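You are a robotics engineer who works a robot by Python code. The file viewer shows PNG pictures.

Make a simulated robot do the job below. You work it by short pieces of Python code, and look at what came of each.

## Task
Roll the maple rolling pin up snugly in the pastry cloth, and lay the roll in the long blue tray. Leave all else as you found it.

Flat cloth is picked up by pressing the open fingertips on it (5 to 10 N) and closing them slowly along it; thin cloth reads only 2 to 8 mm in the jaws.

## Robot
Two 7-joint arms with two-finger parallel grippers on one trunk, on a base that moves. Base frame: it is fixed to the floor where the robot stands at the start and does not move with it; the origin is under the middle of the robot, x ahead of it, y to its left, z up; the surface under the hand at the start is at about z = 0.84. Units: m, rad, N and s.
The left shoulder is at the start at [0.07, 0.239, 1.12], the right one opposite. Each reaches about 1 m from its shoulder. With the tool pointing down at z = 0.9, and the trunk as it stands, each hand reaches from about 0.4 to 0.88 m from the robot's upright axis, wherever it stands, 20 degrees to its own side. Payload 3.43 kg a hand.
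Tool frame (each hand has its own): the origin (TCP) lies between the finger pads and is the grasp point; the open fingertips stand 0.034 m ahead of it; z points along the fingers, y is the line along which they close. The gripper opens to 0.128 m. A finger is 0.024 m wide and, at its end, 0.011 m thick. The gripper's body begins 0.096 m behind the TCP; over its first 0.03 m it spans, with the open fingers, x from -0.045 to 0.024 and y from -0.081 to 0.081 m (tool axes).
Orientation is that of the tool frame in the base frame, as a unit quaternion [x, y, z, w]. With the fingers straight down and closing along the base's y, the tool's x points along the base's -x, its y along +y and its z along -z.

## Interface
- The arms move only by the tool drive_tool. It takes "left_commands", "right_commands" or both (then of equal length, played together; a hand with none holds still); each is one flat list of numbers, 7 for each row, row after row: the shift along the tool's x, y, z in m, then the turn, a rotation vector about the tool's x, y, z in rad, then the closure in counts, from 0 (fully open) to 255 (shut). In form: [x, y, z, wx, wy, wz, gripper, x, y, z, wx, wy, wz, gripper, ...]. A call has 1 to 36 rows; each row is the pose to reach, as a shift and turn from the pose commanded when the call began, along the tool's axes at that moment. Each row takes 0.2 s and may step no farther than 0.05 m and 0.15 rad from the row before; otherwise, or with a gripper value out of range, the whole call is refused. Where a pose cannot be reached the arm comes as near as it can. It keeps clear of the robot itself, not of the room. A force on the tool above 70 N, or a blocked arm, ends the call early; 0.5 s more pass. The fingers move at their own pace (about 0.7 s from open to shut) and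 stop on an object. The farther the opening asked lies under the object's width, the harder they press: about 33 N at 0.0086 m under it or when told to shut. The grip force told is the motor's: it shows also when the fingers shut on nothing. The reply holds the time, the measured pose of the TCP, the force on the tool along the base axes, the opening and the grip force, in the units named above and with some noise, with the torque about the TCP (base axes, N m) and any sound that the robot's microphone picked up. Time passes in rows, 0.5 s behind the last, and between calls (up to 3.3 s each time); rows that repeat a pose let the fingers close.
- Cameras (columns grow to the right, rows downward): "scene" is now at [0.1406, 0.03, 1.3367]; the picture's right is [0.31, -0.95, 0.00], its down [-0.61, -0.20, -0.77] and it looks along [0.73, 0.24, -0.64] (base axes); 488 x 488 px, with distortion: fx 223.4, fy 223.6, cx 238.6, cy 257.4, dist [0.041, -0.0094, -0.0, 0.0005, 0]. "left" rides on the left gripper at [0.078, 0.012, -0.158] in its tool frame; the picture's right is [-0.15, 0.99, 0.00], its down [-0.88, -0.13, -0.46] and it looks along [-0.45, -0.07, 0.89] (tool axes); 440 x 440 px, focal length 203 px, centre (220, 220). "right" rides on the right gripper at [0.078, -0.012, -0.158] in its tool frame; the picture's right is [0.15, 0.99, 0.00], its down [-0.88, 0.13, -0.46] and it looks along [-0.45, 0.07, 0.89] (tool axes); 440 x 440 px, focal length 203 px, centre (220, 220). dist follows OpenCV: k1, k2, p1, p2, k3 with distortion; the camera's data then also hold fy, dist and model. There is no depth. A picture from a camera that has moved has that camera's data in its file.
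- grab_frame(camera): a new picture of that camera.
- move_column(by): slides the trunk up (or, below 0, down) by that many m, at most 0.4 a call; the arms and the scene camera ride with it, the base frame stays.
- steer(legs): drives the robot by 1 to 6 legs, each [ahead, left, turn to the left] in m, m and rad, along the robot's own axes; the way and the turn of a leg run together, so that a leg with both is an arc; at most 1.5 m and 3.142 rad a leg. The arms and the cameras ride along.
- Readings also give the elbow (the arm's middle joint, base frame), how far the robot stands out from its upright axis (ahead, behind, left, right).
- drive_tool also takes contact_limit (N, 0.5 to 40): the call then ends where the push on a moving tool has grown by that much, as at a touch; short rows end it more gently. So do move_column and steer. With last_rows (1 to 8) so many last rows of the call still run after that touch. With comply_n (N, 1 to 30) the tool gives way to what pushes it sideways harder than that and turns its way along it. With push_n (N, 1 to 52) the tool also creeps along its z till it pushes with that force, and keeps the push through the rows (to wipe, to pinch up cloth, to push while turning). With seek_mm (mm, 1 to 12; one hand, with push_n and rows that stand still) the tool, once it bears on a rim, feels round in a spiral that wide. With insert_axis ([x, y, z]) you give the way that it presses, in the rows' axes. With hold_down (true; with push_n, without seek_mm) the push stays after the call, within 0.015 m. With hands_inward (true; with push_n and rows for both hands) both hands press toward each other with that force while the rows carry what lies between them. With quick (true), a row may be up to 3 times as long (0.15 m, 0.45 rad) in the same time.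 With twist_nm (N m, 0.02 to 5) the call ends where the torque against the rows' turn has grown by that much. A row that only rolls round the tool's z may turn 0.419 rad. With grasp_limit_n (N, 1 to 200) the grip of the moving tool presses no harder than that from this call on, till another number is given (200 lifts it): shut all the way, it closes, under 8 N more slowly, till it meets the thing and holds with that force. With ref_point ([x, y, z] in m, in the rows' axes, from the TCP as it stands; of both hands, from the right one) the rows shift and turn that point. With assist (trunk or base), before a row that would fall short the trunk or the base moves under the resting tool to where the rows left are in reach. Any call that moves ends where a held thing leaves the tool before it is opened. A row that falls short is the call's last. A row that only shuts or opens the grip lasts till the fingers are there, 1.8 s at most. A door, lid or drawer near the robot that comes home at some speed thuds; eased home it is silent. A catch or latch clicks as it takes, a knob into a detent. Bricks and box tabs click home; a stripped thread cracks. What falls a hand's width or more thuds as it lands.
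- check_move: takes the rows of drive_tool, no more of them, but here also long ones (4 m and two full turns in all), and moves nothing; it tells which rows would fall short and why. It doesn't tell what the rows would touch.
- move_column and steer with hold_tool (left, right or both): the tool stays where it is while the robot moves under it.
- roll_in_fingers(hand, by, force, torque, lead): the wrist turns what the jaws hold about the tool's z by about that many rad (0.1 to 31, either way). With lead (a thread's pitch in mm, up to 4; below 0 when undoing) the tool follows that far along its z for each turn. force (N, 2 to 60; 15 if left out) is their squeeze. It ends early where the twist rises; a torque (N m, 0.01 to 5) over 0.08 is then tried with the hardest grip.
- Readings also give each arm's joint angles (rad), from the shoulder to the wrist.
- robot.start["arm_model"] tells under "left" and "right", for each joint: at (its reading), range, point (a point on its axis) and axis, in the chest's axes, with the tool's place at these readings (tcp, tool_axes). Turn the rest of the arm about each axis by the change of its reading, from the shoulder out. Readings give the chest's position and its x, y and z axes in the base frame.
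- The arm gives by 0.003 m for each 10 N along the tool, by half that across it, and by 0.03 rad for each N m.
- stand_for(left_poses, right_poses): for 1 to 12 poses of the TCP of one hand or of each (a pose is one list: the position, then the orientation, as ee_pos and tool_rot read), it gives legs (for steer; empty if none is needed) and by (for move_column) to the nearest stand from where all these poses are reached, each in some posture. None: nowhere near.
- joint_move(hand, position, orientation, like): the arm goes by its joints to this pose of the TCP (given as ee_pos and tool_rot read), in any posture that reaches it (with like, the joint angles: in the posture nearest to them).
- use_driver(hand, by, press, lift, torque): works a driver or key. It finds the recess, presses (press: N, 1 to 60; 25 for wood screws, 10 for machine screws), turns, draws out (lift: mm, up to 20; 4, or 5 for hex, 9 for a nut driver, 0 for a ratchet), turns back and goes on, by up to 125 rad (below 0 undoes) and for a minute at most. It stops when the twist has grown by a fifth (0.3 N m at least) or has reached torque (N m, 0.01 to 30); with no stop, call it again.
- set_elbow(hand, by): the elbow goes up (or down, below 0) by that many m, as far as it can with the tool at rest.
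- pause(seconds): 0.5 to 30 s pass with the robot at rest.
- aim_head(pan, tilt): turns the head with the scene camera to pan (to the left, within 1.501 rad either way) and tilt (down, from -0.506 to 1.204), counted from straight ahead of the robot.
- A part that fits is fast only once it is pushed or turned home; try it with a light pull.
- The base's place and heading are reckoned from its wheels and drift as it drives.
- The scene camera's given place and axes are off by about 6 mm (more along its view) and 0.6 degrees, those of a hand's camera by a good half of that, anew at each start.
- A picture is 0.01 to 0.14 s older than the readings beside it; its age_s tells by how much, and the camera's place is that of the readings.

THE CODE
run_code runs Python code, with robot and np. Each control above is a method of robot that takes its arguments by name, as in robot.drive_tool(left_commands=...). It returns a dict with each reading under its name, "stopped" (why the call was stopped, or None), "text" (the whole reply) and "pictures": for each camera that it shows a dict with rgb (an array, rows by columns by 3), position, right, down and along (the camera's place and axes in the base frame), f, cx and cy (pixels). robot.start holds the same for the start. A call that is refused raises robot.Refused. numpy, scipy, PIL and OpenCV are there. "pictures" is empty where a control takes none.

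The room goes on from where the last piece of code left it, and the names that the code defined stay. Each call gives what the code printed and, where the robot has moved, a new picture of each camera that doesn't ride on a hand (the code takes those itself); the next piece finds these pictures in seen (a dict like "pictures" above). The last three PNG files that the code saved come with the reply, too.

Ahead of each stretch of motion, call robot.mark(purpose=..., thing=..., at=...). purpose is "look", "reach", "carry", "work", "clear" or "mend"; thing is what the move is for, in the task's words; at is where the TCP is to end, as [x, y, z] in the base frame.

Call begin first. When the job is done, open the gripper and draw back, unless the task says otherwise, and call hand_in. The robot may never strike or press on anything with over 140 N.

Request:
begin()

```text
The code runs in /workdir/runs/start0.
t: 0.0
left_ee_pos: [0.4056, 0.4465, 1.0831]
left_tool_rot: [0.001, 1.0, 0.0, -0.001]
left_contact_force: [0.0, 0.1, 0.6]
left_torque: [0.01, -0.02, 0.0]
left_finger_gap: 0.128
left_grasp_force: 0.1
left_joint angles: [1.894, 1.356, -1.311, 2.121, 1.955, -2.012, 0.86]
left_elbow: [0.1838, 0.6513, 1.1658]
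right_ee_pos: [0.659, -0.0304, 1.0172]
right_tool_rot: [0.0, 1.0, -0.001, -0.001]
right_contact_force: [0.0, -1.1, 0.1]
right_torque: [0.01, 0.0, 0.01]
right_finger_gap: 0.1281
right_grasp_force: 0.1
right_joint angles: [1.66, 0.248, -1.335, 1.379, -1.536, 1.838, -1.997]
right_elbow: [0.4911, -0.3126, 1.1662]
trunk travel left (down, up): [-0.6, 0.34]
robot x, y, heading: [-0.0002, -0.0004, -0.001]
stands out: [0.71, 0.299, 0.73, 0.391]
chest position: [0.0044, 0.0011, 1.1194]
chest axes: [[1.0, 0.0, -0.0038], [0.0, 1.0, -0.0017], [0.0038, 0.0017, 1.0]]
head pan, tilt: [0.312, 0.689]
at 0 s; pictures: scene
```

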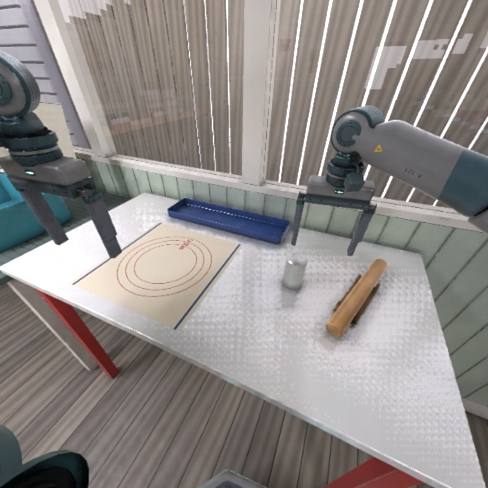

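```python
import numpy as np, cv2
from PIL import Image
print(robot.start.keys())
def save(p,name,scale=2):
    im=Image.fromarray(p['rgb']); im=im.resize((im.width*scale,im.height*scale),Image.LANCZOS); im.save(name)
P0={}
for c in ['scene','left','right']:
    r=robot.grab_frame(camera=c)
    print(r.keys())
    p=r['pictures'][c]; P0[c]=p
    print({k:v for k,v in p.items() if k!='rgb'})
    save(p,f'{c}0.png')
print(robot.start['arm_model'])
```

```text
dict_keys(['stopped', 'text', 't', 'left_ee_pos', 'left_tool_rot', 'left_contact_force', 'left_torque', 'left_finger_gap', 'left_grasp_force', 'left_joint angles', 'left_elbow', 'right_ee_pos', 'right_tool_rot', 'right_contact_force', 'right_torque', 'right_finger_gap', 'right_grasp_force', 'right_joint angles', 'right_elbow', 'trunk travel left (down, up)', 'robot x, y, heading', 'stands out', 'chest position', 'chest axes', 'head pan, tilt', 'pictures', 'arm_model'])
dict_keys(['stopped', 'text', 'taken', 'pictures'])
{'position': array([0.1406, 0.03  , 1.3367]), 'right': array([ 3.077e-01, -9.515e-01,  4.000e-04]), 'down': array([-0.6076, -0.1968, -0.7694]), 'along': array([ 0.7322,  0.2365, -0.6387]), 'f': 223.4, 'cx': 238.6, 'cy': 257.4, 'fy': 223.6, 'dist': array([ 0.041 , -0.0094, -0.    ,  0.0005,  0.    ]), 'model': 'radial', 'age_s': 0.041}
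dict_keys(['stopped', 'text', 'taken', 'pictures'])
{'position': array([0.3283, 0.4574, 1.2413]), 'right': array([ 0.1451,  0.9894, -0.0022]), 'down': array([ 0.8807, -0.1281,  0.4561]), 'along': array([ 0.4509, -0.0681, -0.8899]), 'f': 203.0, 'cx': 220.0, 'cy': 220.0, 'age_s': 0.045}
dict_keys(['stopped', 'text', 'taken', 'pictures'])
{'position': array([ 0.5815, -0.0405,  1.1757]), 'right': array([-0.1461,  0.9892, -0.0014]), 'down': array([0.8809, 0.1307, 0.4549]), 'along': array([ 0.4502,  0.0652, -0.8905]), 'f': 203.0, 'cx': 220.0, 'cy': 220.0, 'age_s': 0.034}
{'left': {'at': [1.89298, 1.35577, -1.31004, 2.12023, 1.95512, -2.01202, 0.8608], 'range': [[-1.15192, 2.96706], [-0.40143, 2.56563], [-2.56563, 2.56563], [0.03491, 2.51327], [-2.86234, 2.86234], [-2.00713, 2.00713], [-3.00197, 3.00197]], 'point': [[0.0658, 0.1614, 0.0009], [0.0658, 0.2375, 0.001], [0.0917, 0.3631, 0.01], [0.1789, 0.6493, 0.0488], [0.2615, 0.599, 0.1063], [0.3958, 0.4418, 0.2046], [0.3962, 0.4419, 0.1496]], 'axis': [[0.0, -1.0, -0.0017], [-0.3202, -0.0016, 0.9473], [-0.2022, -0.9768, -0.07], [0.548, -0.0536, -0.8348], [-0.5867, 0.6867, -0.4292], [-0.7583, -0.6519, -0.0067], [-0.0066, -0.0025, 1.0]], 'slides': [False, False, False, False, False, False, False], 'tcp': [0.3974, 0.4424, -0.0314], 'tool_axes': [[-1.0, -0.0001, -0.0066], [-0.0001, 1.0, 0.0025], [0.0066, 0.0025, -1.0]]}, 'right': {'at': [1.65963, 0.24853, -1.3343, 1.37898, -1.53606, 1.83853, -1.99666], 'range': [[-1.15192, 2.96706], [-0.40143, 2.56563], [-2.56563, 2.56563], [0.03491, 2.51327], [-2.86234, 2.86234], [-2.00713, 2.00713], [-3.00197, 3.00197]], 'point': [[0.0658, -0.1652, 0.0003], [0.0658, -0.2413, 0.0002], [0.1898, -0.273, 0.0117], [0.4863, -0.3161, 0.0468], [0.5586, -0.2353, 0.077], [0.6493, -0.0344, 0.1387], [0.6497, -0.0343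, 0.0837]], 'axis': [[0.0, -1.0, -0.0017], [0.0924, 0.0017, -0.9957], [0.9651, -0.2462, 0.0892], [-0.1472, -0.2287, 0.9623], [0.3966, 0.8776, 0.2692], [-0.9107, 0.4131, -0.0051], [0.0066, 0.0023, -1.0]], 'slides': [False, False, False, False, False, False, False], 'tcp': [0.6509, -0.0339, -0.0973], 'tool_axes': [[-1.0, 0.0, -0.0066], [0.0, 1.0, 0.0023], [0.0066, 0.0023, -1.0]]}}
at 0 s; pictures: scene0.png, left0.png, right0.png
```

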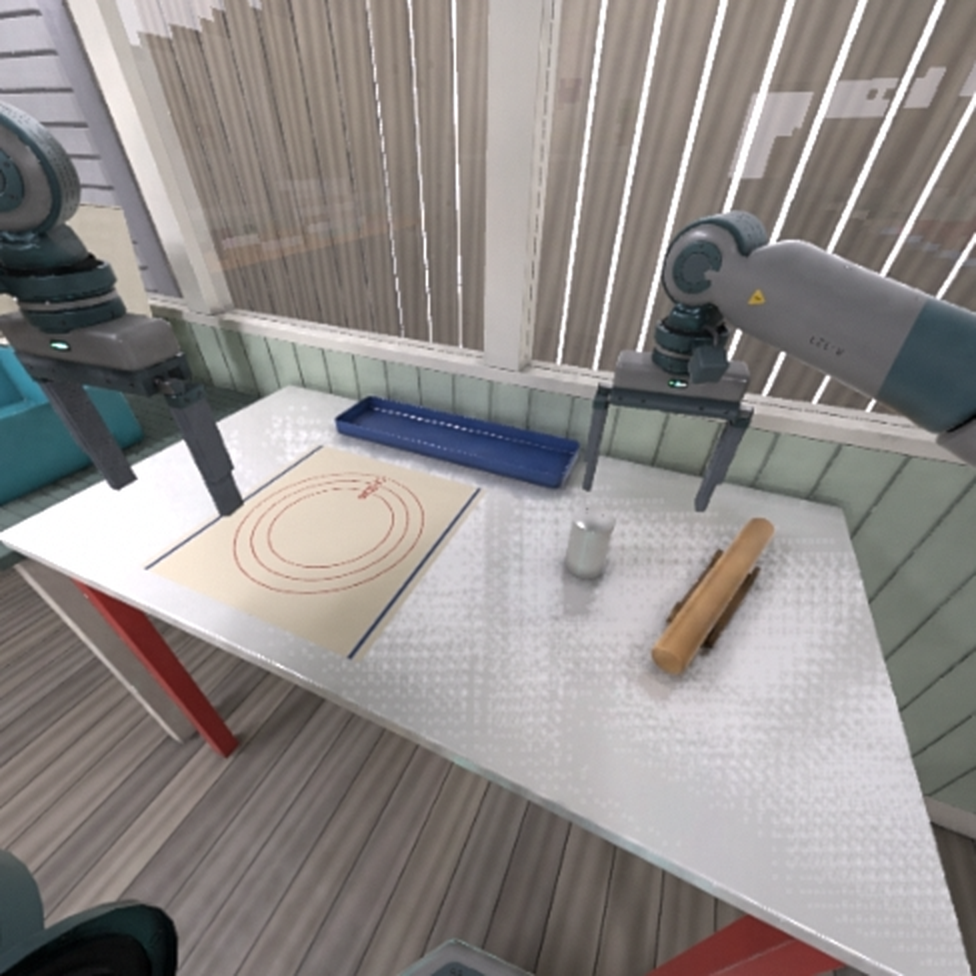

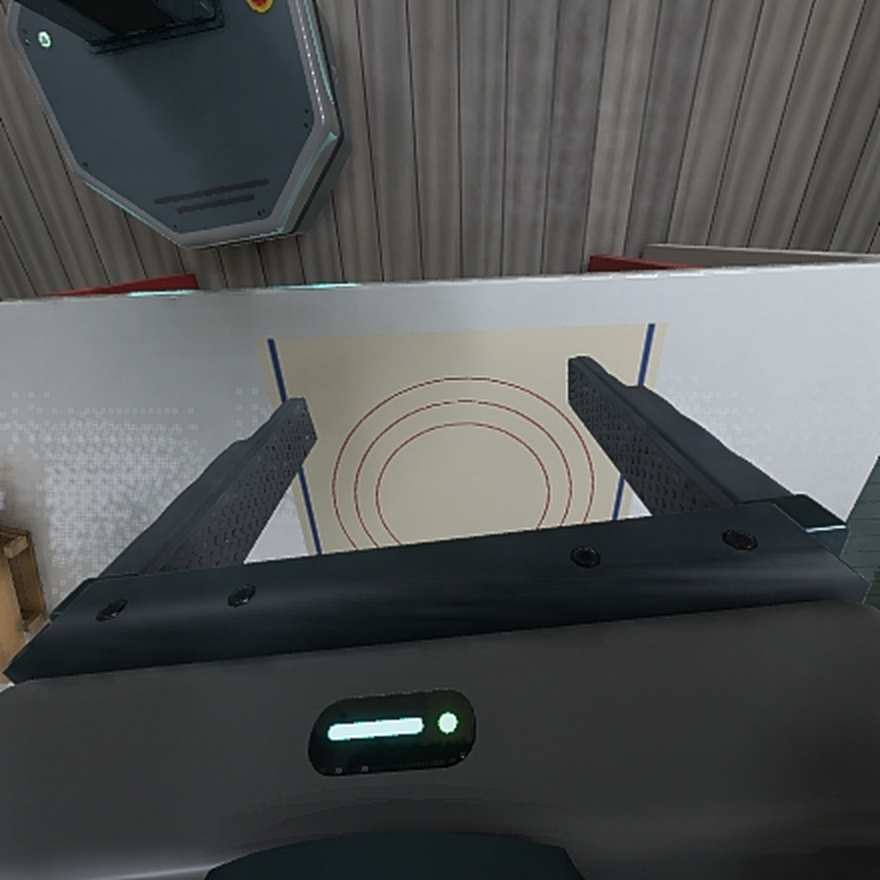

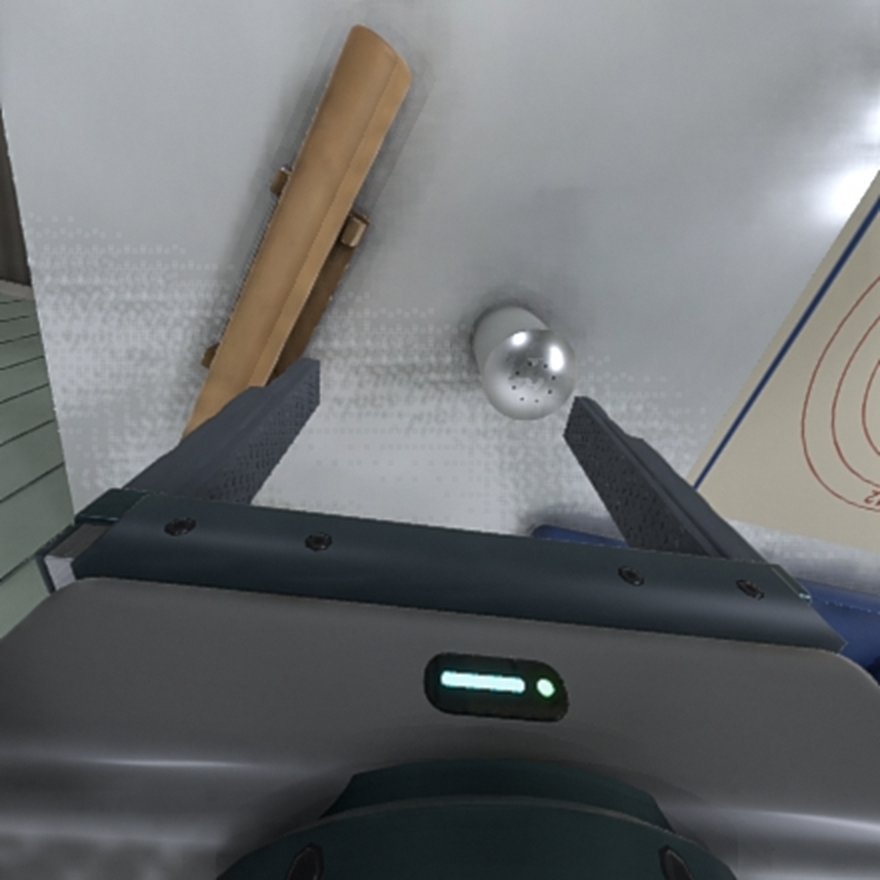

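```python
def ray(p,u,v):
    if 'dist' in p:
        K=np.array([[p['f'],0,p['cx']],[0,p['fy'],p['cy']],[0,0,1]])
        x,y=cv2.undistortPoints(np.array([[[u,v]]],float),K,np.array(p['dist']))[0,0]
    else:
        x=(u-p['cx'])/p['f']; y=(v-p['cy'])/p['f']
    d=x*np.array(p['right'])+y*np.array(p['down'])+np.array(p['along'])
    return np.array(p['position']),d/np.linalg.norm(d)
def onz(p,u,v,z=0.84):
    o,d=ray(p,u,v); return o+d*(z-o[2])/d[2]
def proj(p,X):
    X=np.atleast_2d(X)-np.array(p['position'])
    c=np.stack([X@p['right'],X@p['down'],X@p['along']],1)
    if 'dist' in p:
        K=np.array([[p['f'],0,p['cx']],[0,p['fy'],p['cy']],[0,0,1]])
        return cv2.projectPoints(c,np.zeros(3),np.zeros(3),K,np.array(p['dist']))[0][:,0]
    return np.stack([c[:,0]/c[:,2]*p['f']+p['cx'],c[:,1]/c[:,2]*p['f']+p['cy']],1)
def tri(obs):
    A=np.zeros((3,3));b=np.zeros(3)
    for p,u,v in obs:
        o,d=ray(p,u,v);M=np.eye(3)-np.outer(d,d);A+=M;b+=M@o
    X=np.linalg.solve(A,b)
    return X,[np.round(proj(p,X)[0]-[u,v],1) for p,u,v in obs]
def crop(p,box,name,s=6):
    im=Image.fromarray(p['rgb']).crop(box); im=im.resize((im.width*s,im.height*s),Image.BICUBIC); im.save(name)
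def topview(p,name,z=0.84,xr=(0.2,1.1),yr=(-0.5,0.9),res=0.00125,grid=True):
    xs=np.arange(xr[1],xr[0],-res); ys=np.arange(yr[1],yr[0],-res)
    X,Y=np.meshgrid(xs,ys,indexing='ij')
    pts=np.stack([X.ravel(),Y.ravel(),np.full(X.size,z)],1)
    c=pts-np.array(p['position']); c=np.stack([c@p['right'],c@p['down'],c@p['along']],1)
    x=c[:,0]/c[:,2]; y=c[:,1]/c[:,2]
    if 'dist' in p:
        k1,k2,p1,p2,k3=p['dist']; r2=x*x+y*y; f=1+k1*r2+k2*r2*r2+k3*r2**3
        x,y=x*f+2*p1*x*y+p2*(r2+2*x*x), y*f+p1*(r2+2*y*y)+2*p2*x*y
        bad=r2>3
    else: bad=np.zeros(len(x),bool)
    u=x*p['f']+p['cx']; v=y*p.get('fy',p['f'])+p['cy']
    u[(c[:,2]<0.01)|bad]=-10
    im=cv2.remap(p['rgb'],u.reshape(X.shape).astype(np.float32),v.reshape(X.shape).astype(np.float32),cv2.INTER_CUBIC)
    im=np.ascontiguousarray(im)
    if grid:
        ov=im.copy()
        for gx in np.arange(np.ceil(xr[0]*10)/10,xr[1],0.1):
            r=int(round((xr[1]-gx)/res)); cv2.line(ov,(0,r),(im.shape[1],r),(0,200,0),1); cv2.putText(im,f'{gx:.1f}',(2,r-2),0,0.45,(255,255,0),1);cv2.putText(ov,f'{gx:.1f}',(2,r-2),0,0.45,(255,255,0),1)
        for gy in np.arange(np.ceil(yr[0]*10)/10,yr[1],0.1):
            cc=int(round((yr[1]-gy)/res)); cv2.line(ov,(cc,0),(cc,im.shape[0]),(0,200,0),1); cv2.putText(im,f'{gy:.1f}',(cc+2,12),0,0.45,(255,255,0),1);cv2.putText(ov,f'{gy:.1f}',(cc+2,12),0,0.45,(255,255,0),1)
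        im=cv2.addWeighted(im,0.6,ov,0.4,0)
    Image.fromarray(im).save(name)
topview(P0['scene'],'top.png')
crop(P0['scene'],(60,180,310,350),'c1.png',5)
crop(P0['scene'],(270,230,420,360),'c2.png',7)
```

```text
at 0 s; pictures: top.png, c1.png, c2.png
```

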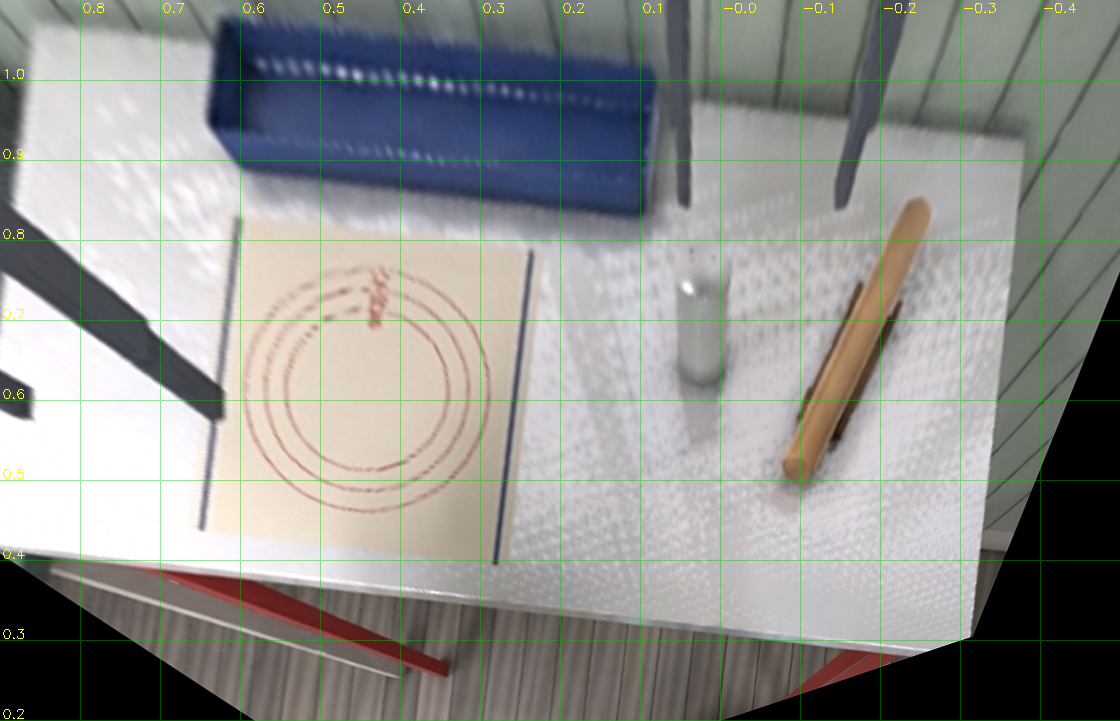

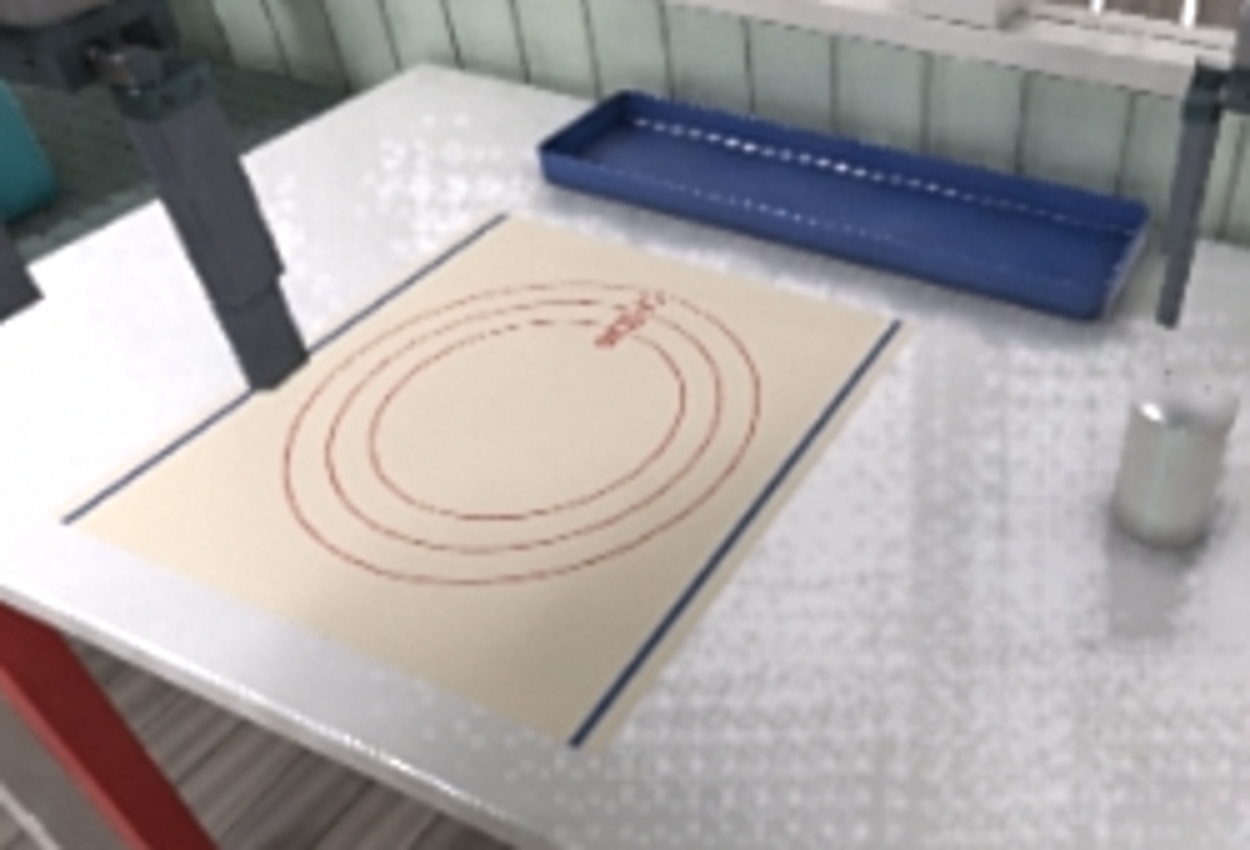

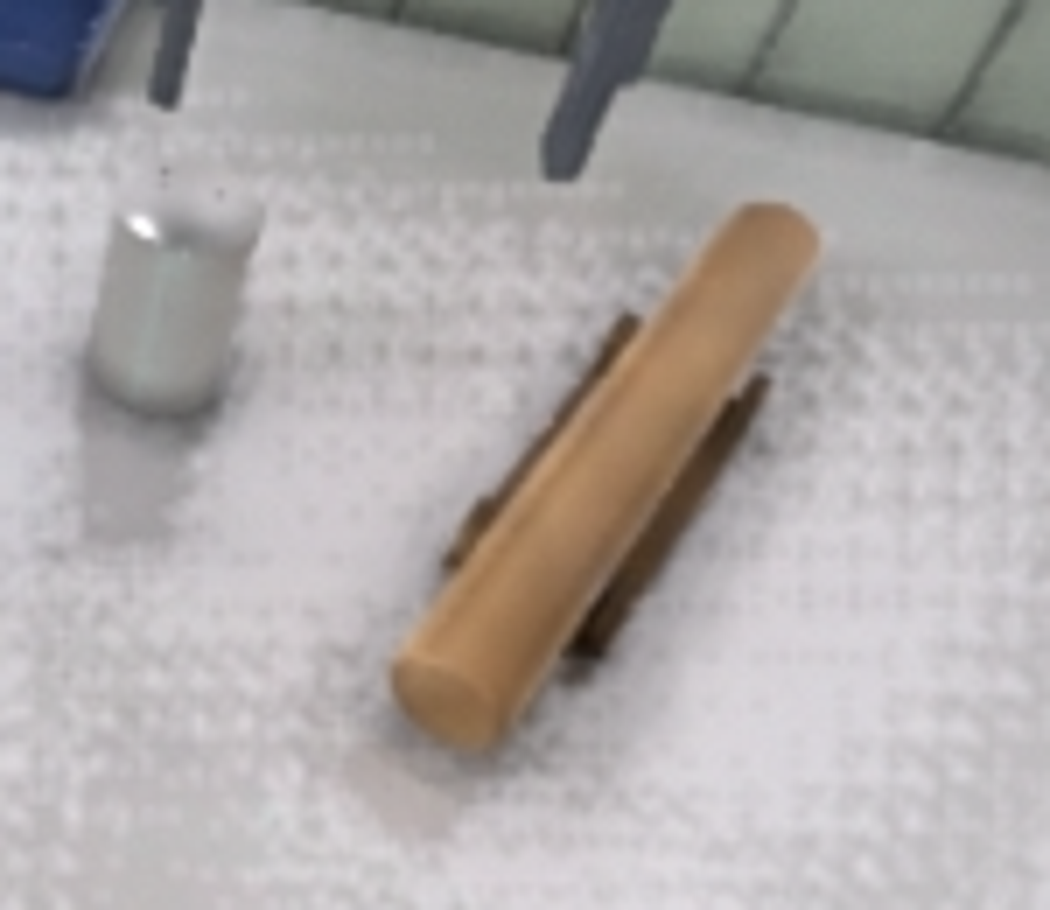

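```python
crop(P0['left'],(110,130,360,300),'c1.png',5)
crop(P0['right'],(70,0,320,240),'c2.png',5)
topview(P0['left'],'top.png',xr=(0.3,0.9),yr=(0.1,0.8),res=0.0008)
```

```text
at 0 s; pictures: c1.png, c2.png, top.png
```

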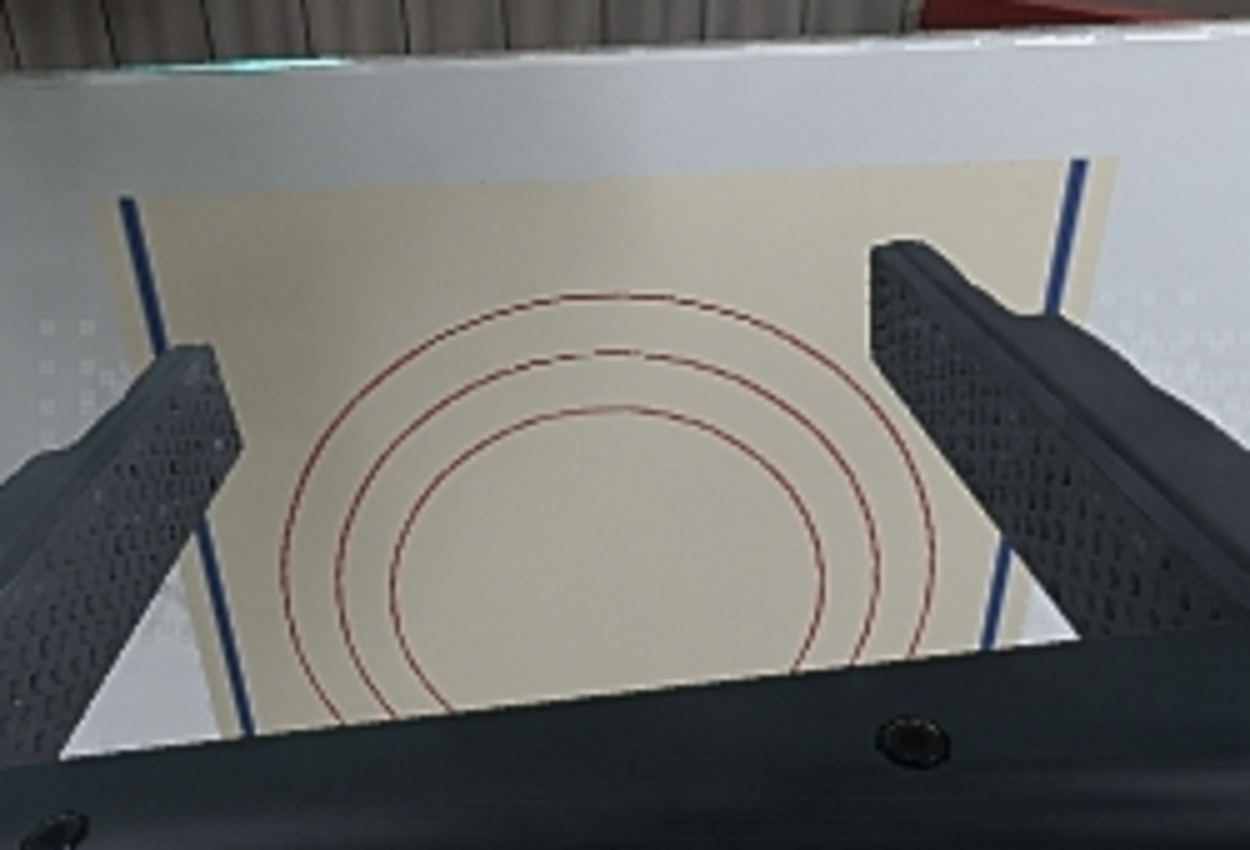

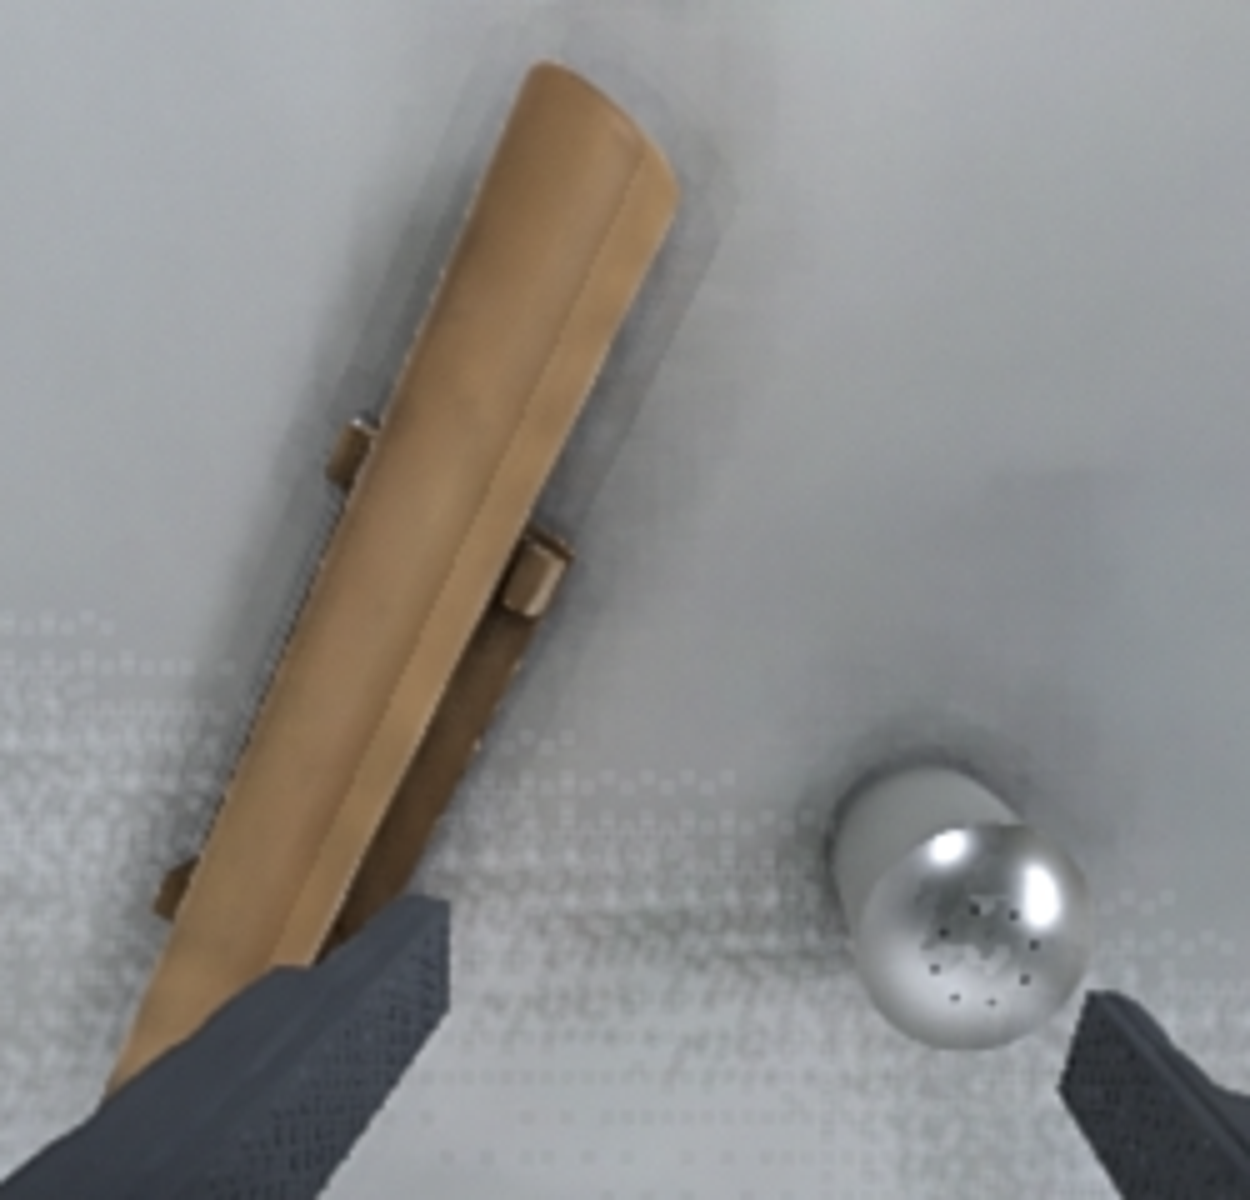

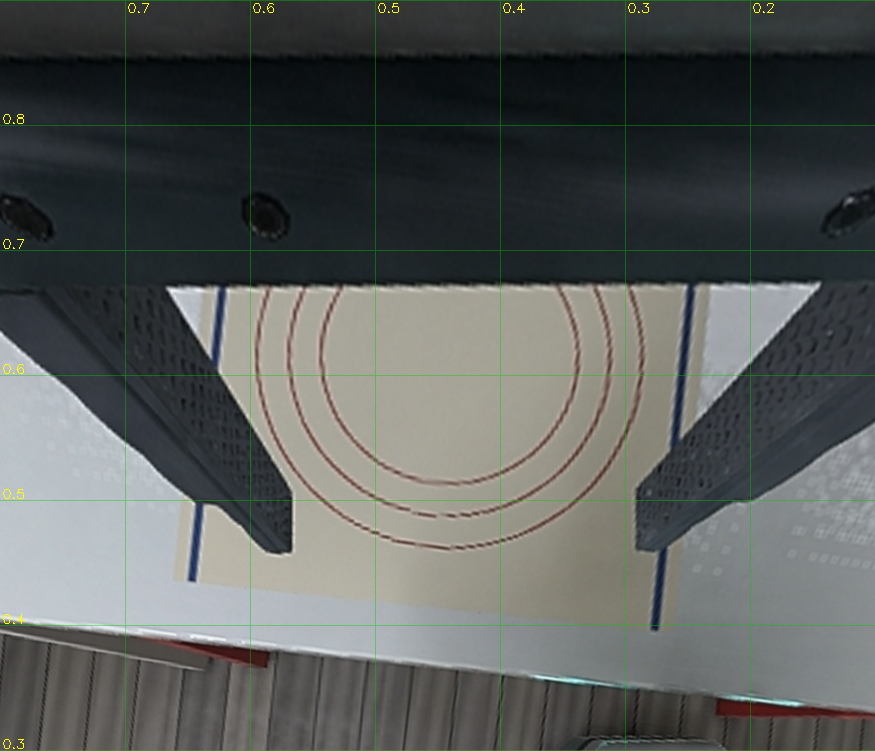

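```python
from scipy.optimize import least_squares
from scipy.spatial.transform import Rotation as Rot
S,L,Rr=P0['scene'],P0['left'],P0['right']
def cp(box,s,x,y): return (box[0]+x/s-0.5, box[1]+y/s-0.5)
bs=(60,180); bl=(110,130)
print('stripe near right',tri([(S,*cp(bs,5,574,745)),(L,*cp(bl,5,126,198))]))
print('stripe near left',tri([(S,*cp(bs,5,65,522)),(L,*cp(bl,5,1080,158))]))
for n,xy in dict(nr=(90,200),nl=(1118,156)).items(): print(n,onz(L,*cp(bl,5,*xy)))
for n,xy in dict(fl=(503,215),fr=(897,321)).items(): print(n,onz(S,*cp(bs,5,*xy)))
# pin silhouettes
br=(70,0); b2=(270,230)
silR=[cp(br,5,*q) for q in [(520,85),(440,275),(345,505),(228,790),(130,1050),(675,215),(590,395),(500,585),(400,790),(325,945)]]
silS=[cp(b2,7,*q) for q in [(405,655),(500,525),(600,390),(715,235),(520,722),(600,595),(700,440),(812,265)]]
def linedist(p,uv,c,a):
    o,d=ray(p,*uv); n=np.cross(d,a); n/=np.linalg.norm(n); return abs((o-c)@n)
def res(x):
    c=np.array([0.65,x[0],x[1]]); a=np.array([np.cos(x[2]),np.sin(x[2]),0])
    return [linedist(Rr,q,c,a)-x[3] for q in silR]+[linedist(S,q,c,a)-x[3] for q in silS]
f=least_squares(res,[-0.15,0.875,-0.4,0.02]); print(f.x,np.degrees(f.x[2]),np.round(f.fun,4))
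c=np.array([0.65,f.x[0],f.x[1]]); a=np.array([np.cos(f.x[2]),np.sin(f.x[2]),0]); r=f.x[3]
print('near end centre scene',onz(S,*cp(b2,7,447,703),f.x[1]))
print('near end top scene',onz(S,*cp(b2,7,447,660),f.x[1]+r))
print('near end top right',onz(Rr,*cp(br,5,590,85),f.x[1]+r))
print('far end top scene',onz(S,*cp(b2,7,775,203),f.x[1]+r))
for z in (0.865,0.87,0.875):
  print(z,[np.round(onz(S,*cp(bs,5,*q),z),3) for q in [(537,147),(625,90),(1150,205),(1105,283)]])
print('tray bottom',[np.round(onz(S,*cp(bs,5,*q),0.84),3) for q in [(545,183),(1095,322)]])
print('teal',onz(S,5,250,0),onz(S,70,220,0))
print('base pts',[np.round(onz(L,u/2,v/2,0.25),3) for u,v in [(185,248),(295,235),(345,140),(75,170)]])
print('legs',onz(S,113,378,0),onz(S,92,370,0))
```

```text
stripe near right (array([0.3942499 , 0.27912096, 0.84428731]), [array([ 0.3, -0.4]), array([ 0.1, -0.6])])
stripe near left (array([0.43463278, 0.64438546, 0.84425413]), [array([-0.5,  0.3]), array([-0.3,  0.7])])
nr [0.39463584 0.26240008 0.84      ]
nl [0.43582654 0.66133177 0.84      ]
fl [0.82814052 0.60344559 0.84      ]
fr [0.78698113 0.23762557 0.84      ]
[-0.16205015  0.85439263 -0.43334878  0.02036431] -24.829056252831972 [ 0.0004  0.0009  0.0011  0.0013 -0.0008  0.0003  0.0006  0.001   0.0007
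  0.0007 -0.0003 -0.0005 -0.001  -0.0015 -0.0006 -0.0007 -0.0005 -0.0009]
near end centre scene [ 0.50358374 -0.09292626  0.85439263]
near end top scene [ 0.50541739 -0.08785406  0.87475694]
near end top right [ 0.48996743 -0.09061441  0.87475694]
far end top scene [ 0.80334937 -0.22782164  0.87475694]
0.865 [array([0.904, 0.611, 0.865]), array([1.032, 0.594, 0.865]), array([0.971, 0.079, 0.865]), array([0.848, 0.094, 0.865])]
0.87 [array([0.896, 0.605, 0.87 ]), array([1.023, 0.588, 0.87 ]), array([0.963, 0.078, 0.87 ]), array([0.84 , 0.094, 0.87 ])]
0.875 [array([0.888, 0.599, 0.875]), array([1.014, 0.582, 0.875]), array([0.954, 0.078, 0.875]), array([0.833, 0.093, 0.875])]
tray bottom [array([0.887, 0.599, 0.84 ]), array([0.831, 0.096, 0.84 ])]
teal [1.09686135 2.65827676 0.        ] [ 1.71517117e+00  2.56697866e+00 -2.22044605e-16]
base pts [array([ 0.277, -0.107,  0.25 ]), array([0.288, 0.141, 0.25 ]), array([0.139, 0.292, 0.25 ]), array([ 0.108, -0.269,  0.25 ])]
legs [0.44905759 0.86996348 0.        ] [0.44947495 1.0157106  0.        ]
at 0 s; pictures: none, as the robot has not moved
```

```python
from scipy.spatial.transform import Slerp
from scipy.interpolate import CubicSpline, PchipInterpolator
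psi=np.radians(-5.9)
U=np.array([np.cos(psi),np.sin(psi),0]); V=np.array([-np.sin(psi),np.cos(psi),0]); Z=np.array([0,0,1.])
N0=np.array([0.4148,0.4618,0.0])
def Rdown(head,tilt=0,axis=None):
    x=np.array([np.cos(head),np.sin(head),0]); z=-Z; y=np.cross(z,x)
    R=Rot.from_matrix(np.stack([x,y,z],1))
    if tilt: R=Rot.from_rotvec((V if axis is None else axis)*tilt)*R
    return R
def C(u,v,z): return N0+u*U+v*V+z*Z
AM=robot.start['arm_model']
def fk(h,q):
    m=AM[h]; R=Rot.identity(); t=np.zeros(3); pts=[]
    for i in range(7):
        p=np.array(m['point'][i]); a=np.array(m['axis'][i]); a=a/np.linalg.norm(a)
        pts.append(R.apply(p)+t)
        Ri=Rot.from_rotvec(a*(q[i]-m['at'][i]))
        t=t+R.apply(p-Ri.apply(p)); R=R*Ri
    return R.apply(m['tcp'])+t, R*Rot.from_matrix(np.array(m['tool_axes']).T), pts
def ik(h,p,R,q0):
    rg=np.array(AM[h]['range']); q0=np.clip(q0,rg[:,0]+0.021,rg[:,1]-0.021)
    def f(q):
        a,b,_=fk(h,q); return np.r_[a-p,0.3*(b*R.inv()).as_rotvec(),0.002*(q-q0)]
    s=least_squares(f,q0,bounds=(rg[:,0]+0.02,rg[:,1]-0.02)); return s.x,np.linalg.norm(s.fun[:6])
for D in (0.36,0.40):
  print('D',D)
  for h,sg in (('right',-1),('left',1)):
    q=np.array(AM[h]['at'])
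    for u,v,z in [(0.115,0.0 if h=='right' else 0.12,0.875),(0.02,0.12*sg,0.875),(0.2,0.12*sg,0.92),(0.42,0.12*sg,0.92),(0.5,0.12*sg-0.06,0.93),(0.5,0.12*sg-0.06,0.88)]:
        q,e=ik(h,np.array([D+u,v,z-1.12]),Rdown(-sg*np.pi/2),q); print(h,u,v,z,np.round(q,2),round(e,4),np.round(fk(h,q)[2][3],2))
def pose(p,R): return list(p)+list(R.as_quat())
lp=[pose(C(u,0.12,z),Rdown(psi-np.pi/2)) for u,z in [(0.02,0.875),(0.42,0.92)]]+[pose(C(0.5,0.06,0.9),Rdown(psi-np.pi/2))]
rp=[pose(C(u,-0.12,z),Rdown(psi+np.pi/2)) for u,z in [(0.02,0.875),(0.42,0.92)]]+[pose(C(0.5,-0.18,0.9),Rdown(psi+np.pi/2))]
print(robot.stand_for(left_poses=lp,right_poses=rp)['text'])
```

```text
D 0.36
right 0.115 0.0 0.875 [ 1.35  0.28 -1.35  2.   -1.69  1.8   0.11] 0.0 [ 0.48 -0.33 -0.08]
right 0.02 -0.12 0.875 [ 1.32  0.57 -1.32  2.44 -1.62  1.81  0.26] 0.0 [ 0.43 -0.44 -0.09]
right 0.2 -0.12 0.92 [ 1.43  0.53 -1.28  1.88 -1.62  1.82 -0.24] 0.0 [ 0.45 -0.43 -0.04]
right 0.42 -0.12 0.92 [ 1.54  0.2  -1.36  0.85 -1.73  1.71 -0.93] 0.0001 [ 0.49 -0.29 -0.  ]
right 0.5 -0.18 0.93 [ 1.61 -0.   -1.39  0.17 -1.74  1.6  -1.4 ] 0.0236 [ 0.49 -0.21  0.03]
right 0.5 -0.18 0.88 [ 1.55 -0.   -1.41  0.17 -1.74  1.53 -1.4 ] 0.0226 [ 0.49 -0.21 -0.  ]
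left 0.115 0.12 0.875 [ 2.23  0.29 -2.48  2.16  1.9  -0.71  2.98] 0.0002 [0.41 0.34 0.24]
left 0.02 0.12 0.875 [ 2.36  0.2  -2.55  2.35  2.01 -0.56  2.98] 0.0327 [0.38 0.3  0.29]
left 0.2 0.12 0.92 [ 2.25  0.28 -2.47  1.88  2.17 -0.85  2.63] 0.0 [0.41 0.34 0.24]
left 0.42 0.12 0.92 [ 1.88  0.11 -2.34  0.85  2.32 -1.28  2.08] 0.0001 [0.48 0.26 0.11]
left 0.5 0.06 0.93 [ 1.68 -0.16 -2.31  0.17  2.33 -1.48  1.86] 0.037 [0.48 0.14 0.02]
left 0.5 0.06 0.88 [ 1.61 -0.16 -2.31  0.17  2.31 -1.42  1.86] 0.0361 [ 0.49  0.14 -0.  ]
D 0.4
right 0.115 0.0 0.875 [ 1.36  0.28 -1.34  1.88 -1.71  1.79 -0.01] 0.0 [ 0.48 -0.33 -0.08]
right 0.02 -0.12 0.875 [ 1.32  0.58 -1.31  2.32 -1.64  1.8   0.14] 0.0 [ 0.43 -0.45 -0.08]
right 0.2 -0.12 0.92 [ 1.44  0.49 -1.28  1.74 -1.65  1.81 -0.35] 0.0 [ 0.46 -0.42 -0.04]
right 0.42 -0.12 0.92 [ 1.58 -0.   -1.38  0.36 -1.75  1.65 -1.21] 0.0003 [ 0.49 -0.21  0.01]
right 0.5 -0.18 0.93 [ 1.61  0.   -1.41  0.17 -1.73  1.53 -1.4 ] 0.055 [ 0.49 -0.21  0.02]
right 0.5 -0.18 0.88 [ 1.55  0.   -1.43  0.17 -1.72  1.47 -1.4 ] 0.054 [ 0.49 -0.21 -0.  ]
left 0.115 0.12 0.875 [ 1.93  0.51 -2.08  2.03  1.73 -1.15  2.98] 0.0003 [0.43 0.42 0.12]
left 0.02 0.12 0.875 [ 2.32  0.22 -2.55  2.27  1.97 -0.6   2.98] 0.0174 [0.39 0.31 0.27]
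left 0.2 0.12 0.92 [ 2.18  0.29 -2.42  1.74  2.18 -0.94  2.55] 0.0 [0.42 0.34 0.22]
left 0.42 0.12 0.92 [ 1.73 -0.03 -2.3   0.38  2.31 -1.47  1.88] 0.0003 [0.49 0.2  0.05]
left 0.5 0.06 0.93 [ 1.67 -0.15 -2.26  0.17  2.27 -1.42  1.85] 0.0677 [0.49 0.15 0.02]
left 0.5 0.06 0.88 [ 1.61 -0.15 -2.26  0.17  2.26 -1.36  1.86] 0.0669 [ 0.49  0.15 -0.  ]
legs: [[0.375, 0.225, 0.0]]
by: 0.3
at 0 s; pictures: scene
```

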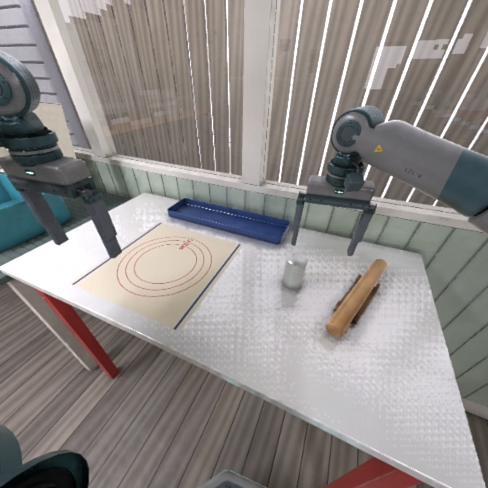

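```python
ST={'last':robot.start}
CMD={}
def meas(h,r=None):
    r=r or ST['last']; return np.array(r[h+'_ee_pos']),Rot.from_quat(r[h+'_tool_rot'])
for h in ('left','right'): CMD[h]=[*meas(h),0.0]
def cnt(gap): return float(np.clip(255*(1-gap/0.128),0,255))
def show(r):
    for h in ('left','right'):
        p,R=meas(h,r); x=R.apply([1,0,0]); d=p-N0
        print(h,'p',np.round(p,4),'uv',np.round([d@U,d@V],4),'head %.1f'%np.degrees(np.arctan2(x[1],x[0])),'z',np.round(R.apply([0,0,1]),3),'F',r[h+'_contact_force'],'gap',r[h+'_finger_gap'],'gf',r[h+'_grasp_force'],'q',np.round(r[h+'_joint angles'],2))
    print('t',r['t'],'stopped',r['stopped'],'base',r['robot x, y, heading'],'chest',r['chest position'])
    for ln in r['text'].split('\n'):
        if 'sound' in ln or 'short' in ln or 'heard' in ln: print(ln)
def path(h,wps,ease=True):
    """wps: list of (row number, pos, Rot, grip counts); smooth from the commanded pose"""
    p0,R0,g0=CMD[h]
    ts=np.array([0]+[w[0] for w in wps],float)
    Y=np.array([np.r_[p0,0,0,0,g0]]+[np.r_[w[1],(R0.inv()*w[2]).as_rotvec(),w[3]] for w in wps])
    if ease:
        f=PchipInterpolator(np.r_[-1,ts,ts[-1]+1],np.vstack([Y[0],Y,Y[-1]]))
    else:
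        f=lambda t: np.array([np.interp(t,ts,Y[:,k]) for k in range(7)])
    out=[]
    for t in range(1,int(ts[-1])+1):
        y=f(t); out.append((y[:3],R0*Rot.from_rotvec(y[3:6]),float(np.clip(y[6],0,255))))
    return out
def rows(h,poses):
    p0,R0,_=CMD[h]; o=[]
    for p,R,g in poses: o+=list(R0.inv().apply(p-p0))+list((R0.inv()*R).as_rotvec())+[g]
    return [float(x) for x in o]
def go(left=None,right=None,check=False,**kw):
    a={}
    if left is not None: a['left_commands']=rows('left',left)
    if right is not None: a['right_commands']=rows('right',right)
    if check:
        print(robot.check_move(**a)['text']); return
    r=robot.drive_tool(**a,**kw); ST['last']=r
    for h,ps in (('left',left),('right',right)):
        if ps is None: continue
        if r['stopped'] or 'push_n' in kw: CMD[h]=[*meas(h,r),ps[-1][2]]
        else: CMD[h]=list(ps[-1])
    show(r); return r
def snap(c,name=None,s=2):
    p=robot.grab_frame(camera=c)['pictures'][c]
    if name: save(p,name,s)
    return p
pin_c=np.array([0.639,-0.154,0.869]); pin_h=np.radians(155.2)
tgt=pin_c+[0,0,0.085]
robot.mark(purpose='reach',thing='maple rolling pin',at=list(pin_c))
r=go(right=path('right',[(7,tgt,Rdown(pin_h),cnt(0.08))]))
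print(r['text'])
R1=snap('right','r.png')
```

```text
left p [0.4057 0.4463 1.0831] uv [-0.0075 -0.0164] head 179.9 z [-0.002 -0.002 -1.   ] F [-0.4, 0.2, 0.8] gap 0.128 gf 0.0 q [ 1.9   1.35 -1.31  2.11  1.96 -2.02  0.86]
right p [ 0.6382 -0.156   0.9542] uv [ 0.2857 -0.5916] head 155.3 z [ 0.004 -0.001 -1.   ] F [0.0, -0.2, 0.4] gap 0.0799 gf 0.1 q [ 1.64  0.55 -1.47  1.64 -1.51  1.7  -1.62]
t 2.7 stopped None base [-0.0002, -0.0004, -0.001] chest [0.0043, 0.0012, 1.116]
t: 2.7
left_ee_pos: [0.4057, 0.4463, 1.0831]
left_tool_rot: [0.001, 1.0, -0.001, -0.001]
left_contact_force: [-0.4, 0.2, 0.8]
left_torque: [0.01, -0.01, 0.03]
left_finger_gap: 0.128
left_grasp_force: 0.0
left_joint angles: [1.895, 1.353, -1.307, 2.114, 1.958, -2.018, 0.86]
left_elbow: [0.1841, 0.6529, 1.1647]
right_ee_pos: [0.6382, -0.156, 0.9542]
right_tool_rot: [0.214, 0.977, 0.0, 0.002]
right_contact_force: [0.0, -0.2, 0.4]
right_torque: [0.03, 0.03, 0.03]
right_finger_gap: 0.0799
right_grasp_force: 0.1
right_joint angles: [1.637, 0.553, -1.468, 1.637, -1.51, 1.702, -1.62]
right_elbow: [0.4507, -0.4388, 1.1456]
right joints allow a turn about the tool's z of: [4.538, -1.222]
trunk travel left (down, up): [-0.6, 0.34]
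robot x, y, heading: [-0.0002, -0.0004, -0.001]
stands out: [0.69, 0.299, 0.729, 0.51]
chest position: [0.0043, 0.0012, 1.116]
chest axes: [[1.0, 0.0, -0.0036], [0.0, 1.0, -0.0011], [0.0036, 0.0011, 1.0]]
head pan, tilt: [0.312, 0.689]
at 3 s; pictures: scene, r.png
```

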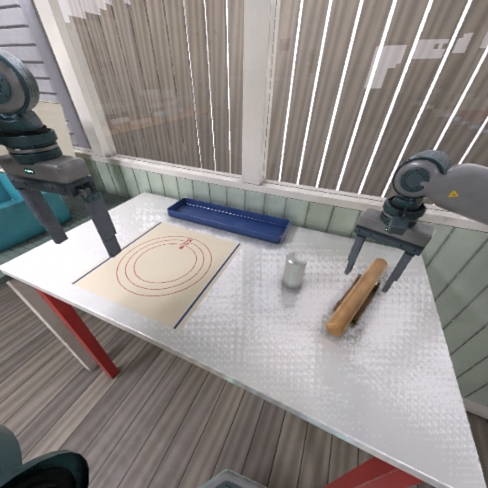

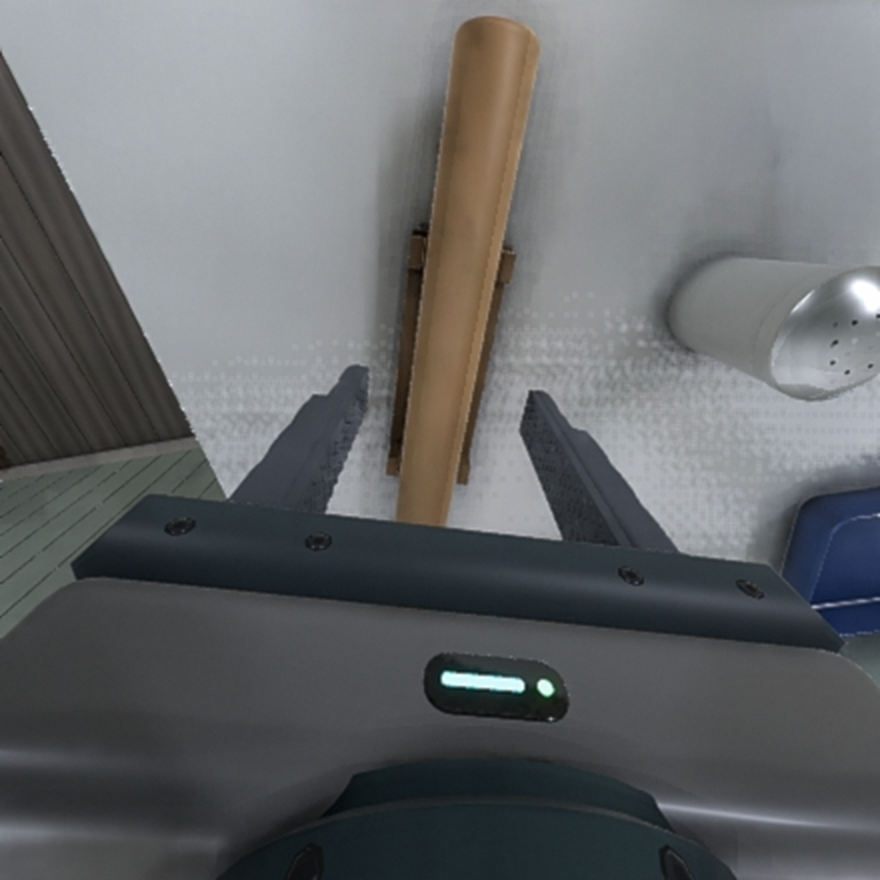

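```python
def woodmask(p):
    h=cv2.cvtColor(cv2.GaussianBlur(p['rgb'],(3,3),0),cv2.COLOR_RGB2HSV).astype(float)
    return h[...,1]
def edges(p,rowsv,x0,x1):
    s=p['rgb'].astype(float); m=s[...,0]-s[...,2]; out=[]
    for v in rowsv:
        l=m[v,x0:x1]; thr=0.45*np.percentile(l[l>25],50); idx=np.where(l>thr)[0]; i,j=idx[0],idx[-1]
        out.append((x0+i-(l[i]-thr)/(l[i]-l[i-1]),v)); out.append((x0+j+(l[j]-thr)/(l[j]-l[j+1]),v))
    return out
e1=edges(R1,[30,50,70,90,105,248,256],180,290); e0=edges(Rr,[45,55,65,75],100,230)
print(np.round(e1,1),np.round(e0,1))
def res(x):
    c=np.array([0.65,x[0],x[1]]); a=np.array([np.cos(x[2]),np.sin(x[2]),0])
    return [linedist(Rr,q,c,a)-x[3] for q in e0]+[linedist(R1,q,c,a)-x[3] for q in e1]
f=least_squares(res,[-0.15,0.875,-0.4,0.02]); print(f.x,np.degrees(f.x[2]),np.round(f.fun,4))
c=np.array([0.65,f.x[0],f.x[1]]); a=np.array([np.cos(f.x[2]),np.sin(f.x[2]),0]); rp_=f.x[3]
ne=onz(R1,247.5,8,f.x[1]+rp_); print('near end',ne,(ne-c)@a)
for nm,q in dict(p1=(208,127),p2=(253,134),p3=(197,233),p4=(232,237)).items(): print(nm,(onz(R1,*q,0.86)-c)@a)
print('post',tri([(R1,253,133),(Rr,*cp(br,5,533,580))]))
print('scene near',(onz(S,*cp(b2,7,447,660),f.x[1]+rp_)-c)@a,'far',(onz(S,*cp(b2,7,775,203),f.x[1]+rp_)-c)@a)
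crop(R1,(170,0,300,270),'c1.png',4)
```

```text
[[225.4  30. ]
 [268.7  30. ]
 [222.9  50. ]
 [264.6  50. ]
 [220.   70. ]
 [260.8  70. ]
 [217.6  90. ]
 [257.   90. ]
 [215.6 105. ]
 [254.1 105. ]
 [198.8 248. ]
 [225.2 248. ]
 [197.6 256. ]
 [223.6 256. ]] [[162.8  45. ]
 [203.3  45. ]
 [158.3  55. ]
 [198.4  55. ]
 [153.9  65. ]
 [193.3  65. ]
 [149.6  75. ]
 [188.8  75. ]]
[-0.15835566  0.86836756 -0.43530929  0.01954301] -24.941385328430517 [-0.0004  0.0001 -0.0001 -0.      0.0001 -0.0003  0.0003  0.0001 -0.0001
  0.0001 -0.0001 -0.      0.0004  0.0002  0.0004  0.0003  0.0005  0.0003
 -0.0006 -0.0004 -0.0003 -0.0004]
near end [ 0.49474015 -0.08990299  0.88791057] -0.16964612607487564
p1 -0.07568529225686463
p2 -0.07612487912342927
p3 0.06628007933080848
p4 0.06540148860112918
post (array([ 0.59035781, -0.10158942,  0.85901014]), [array([ 0. , -0.9]), array([-0.2,  0.7])])
scene near -0.1716630206539307 far 0.1481338004074393
at 3 s; pictures: c1.png
```

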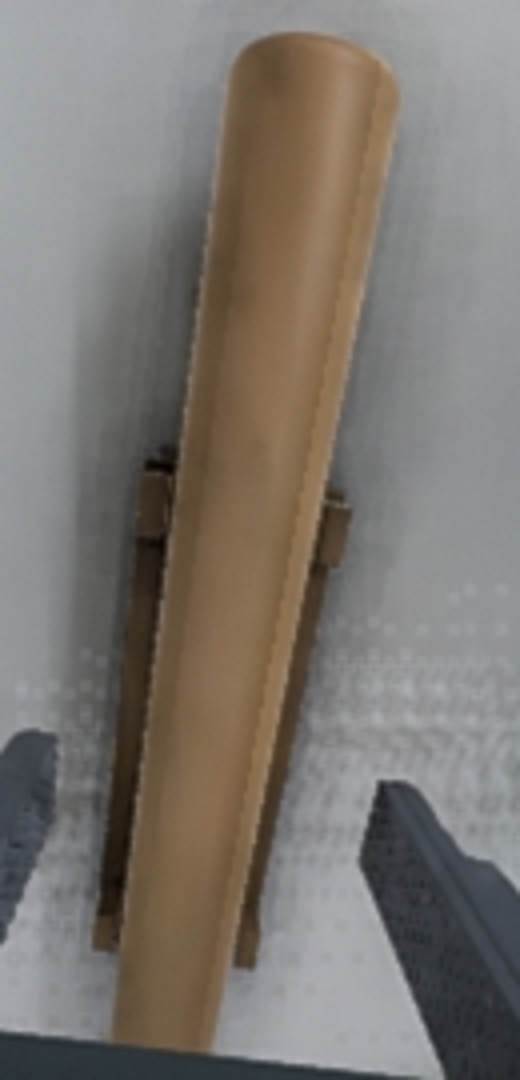

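```python
pin_c=c-0.009*a; pin_h=f.x[2]+np.pi; print(pin_c)
g=np.array([pin_c[0],pin_c[1],0.890]); Rg=Rdown(pin_h)
robot.mark(purpose='reach',thing='maple rolling pin',at=list(g))
r=go(right=path('right',[(5,g,Rg,cnt(0.062)),(6,g,Rg,cnt(0.05)),(8,g,Rg,cnt(0.027))]))
R2=snap('right','r.png')
```

```text
[ 0.64183934 -0.15456044  0.86836756]
left p [0.4058 0.4463 1.0831] uv [-0.0074 -0.0163] head 179.9 z [-0.002 -0.002 -1.   ] F [-0.3, -0.4, 0.0] gap 0.128 gf 0.1 q [ 1.9   1.35 -1.31  2.11  1.96 -2.02  0.86]
right p [ 0.6392 -0.155   0.8898] uv [ 0.2866 -0.5905] head 155.3 z [ 0.007  0.003 -1.   ] F [1.3, -0.6, -0.2] gap 0.0412 gf 32.3 q [ 1.54  0.56 -1.5   1.66 -1.6   1.62 -1.62]
t 5.6 stopped None base [-0.0002, -0.0004, -0.001] chest [0.0044, 0.0011, 1.116]
at 6 s; pictures: scene, r.png
```

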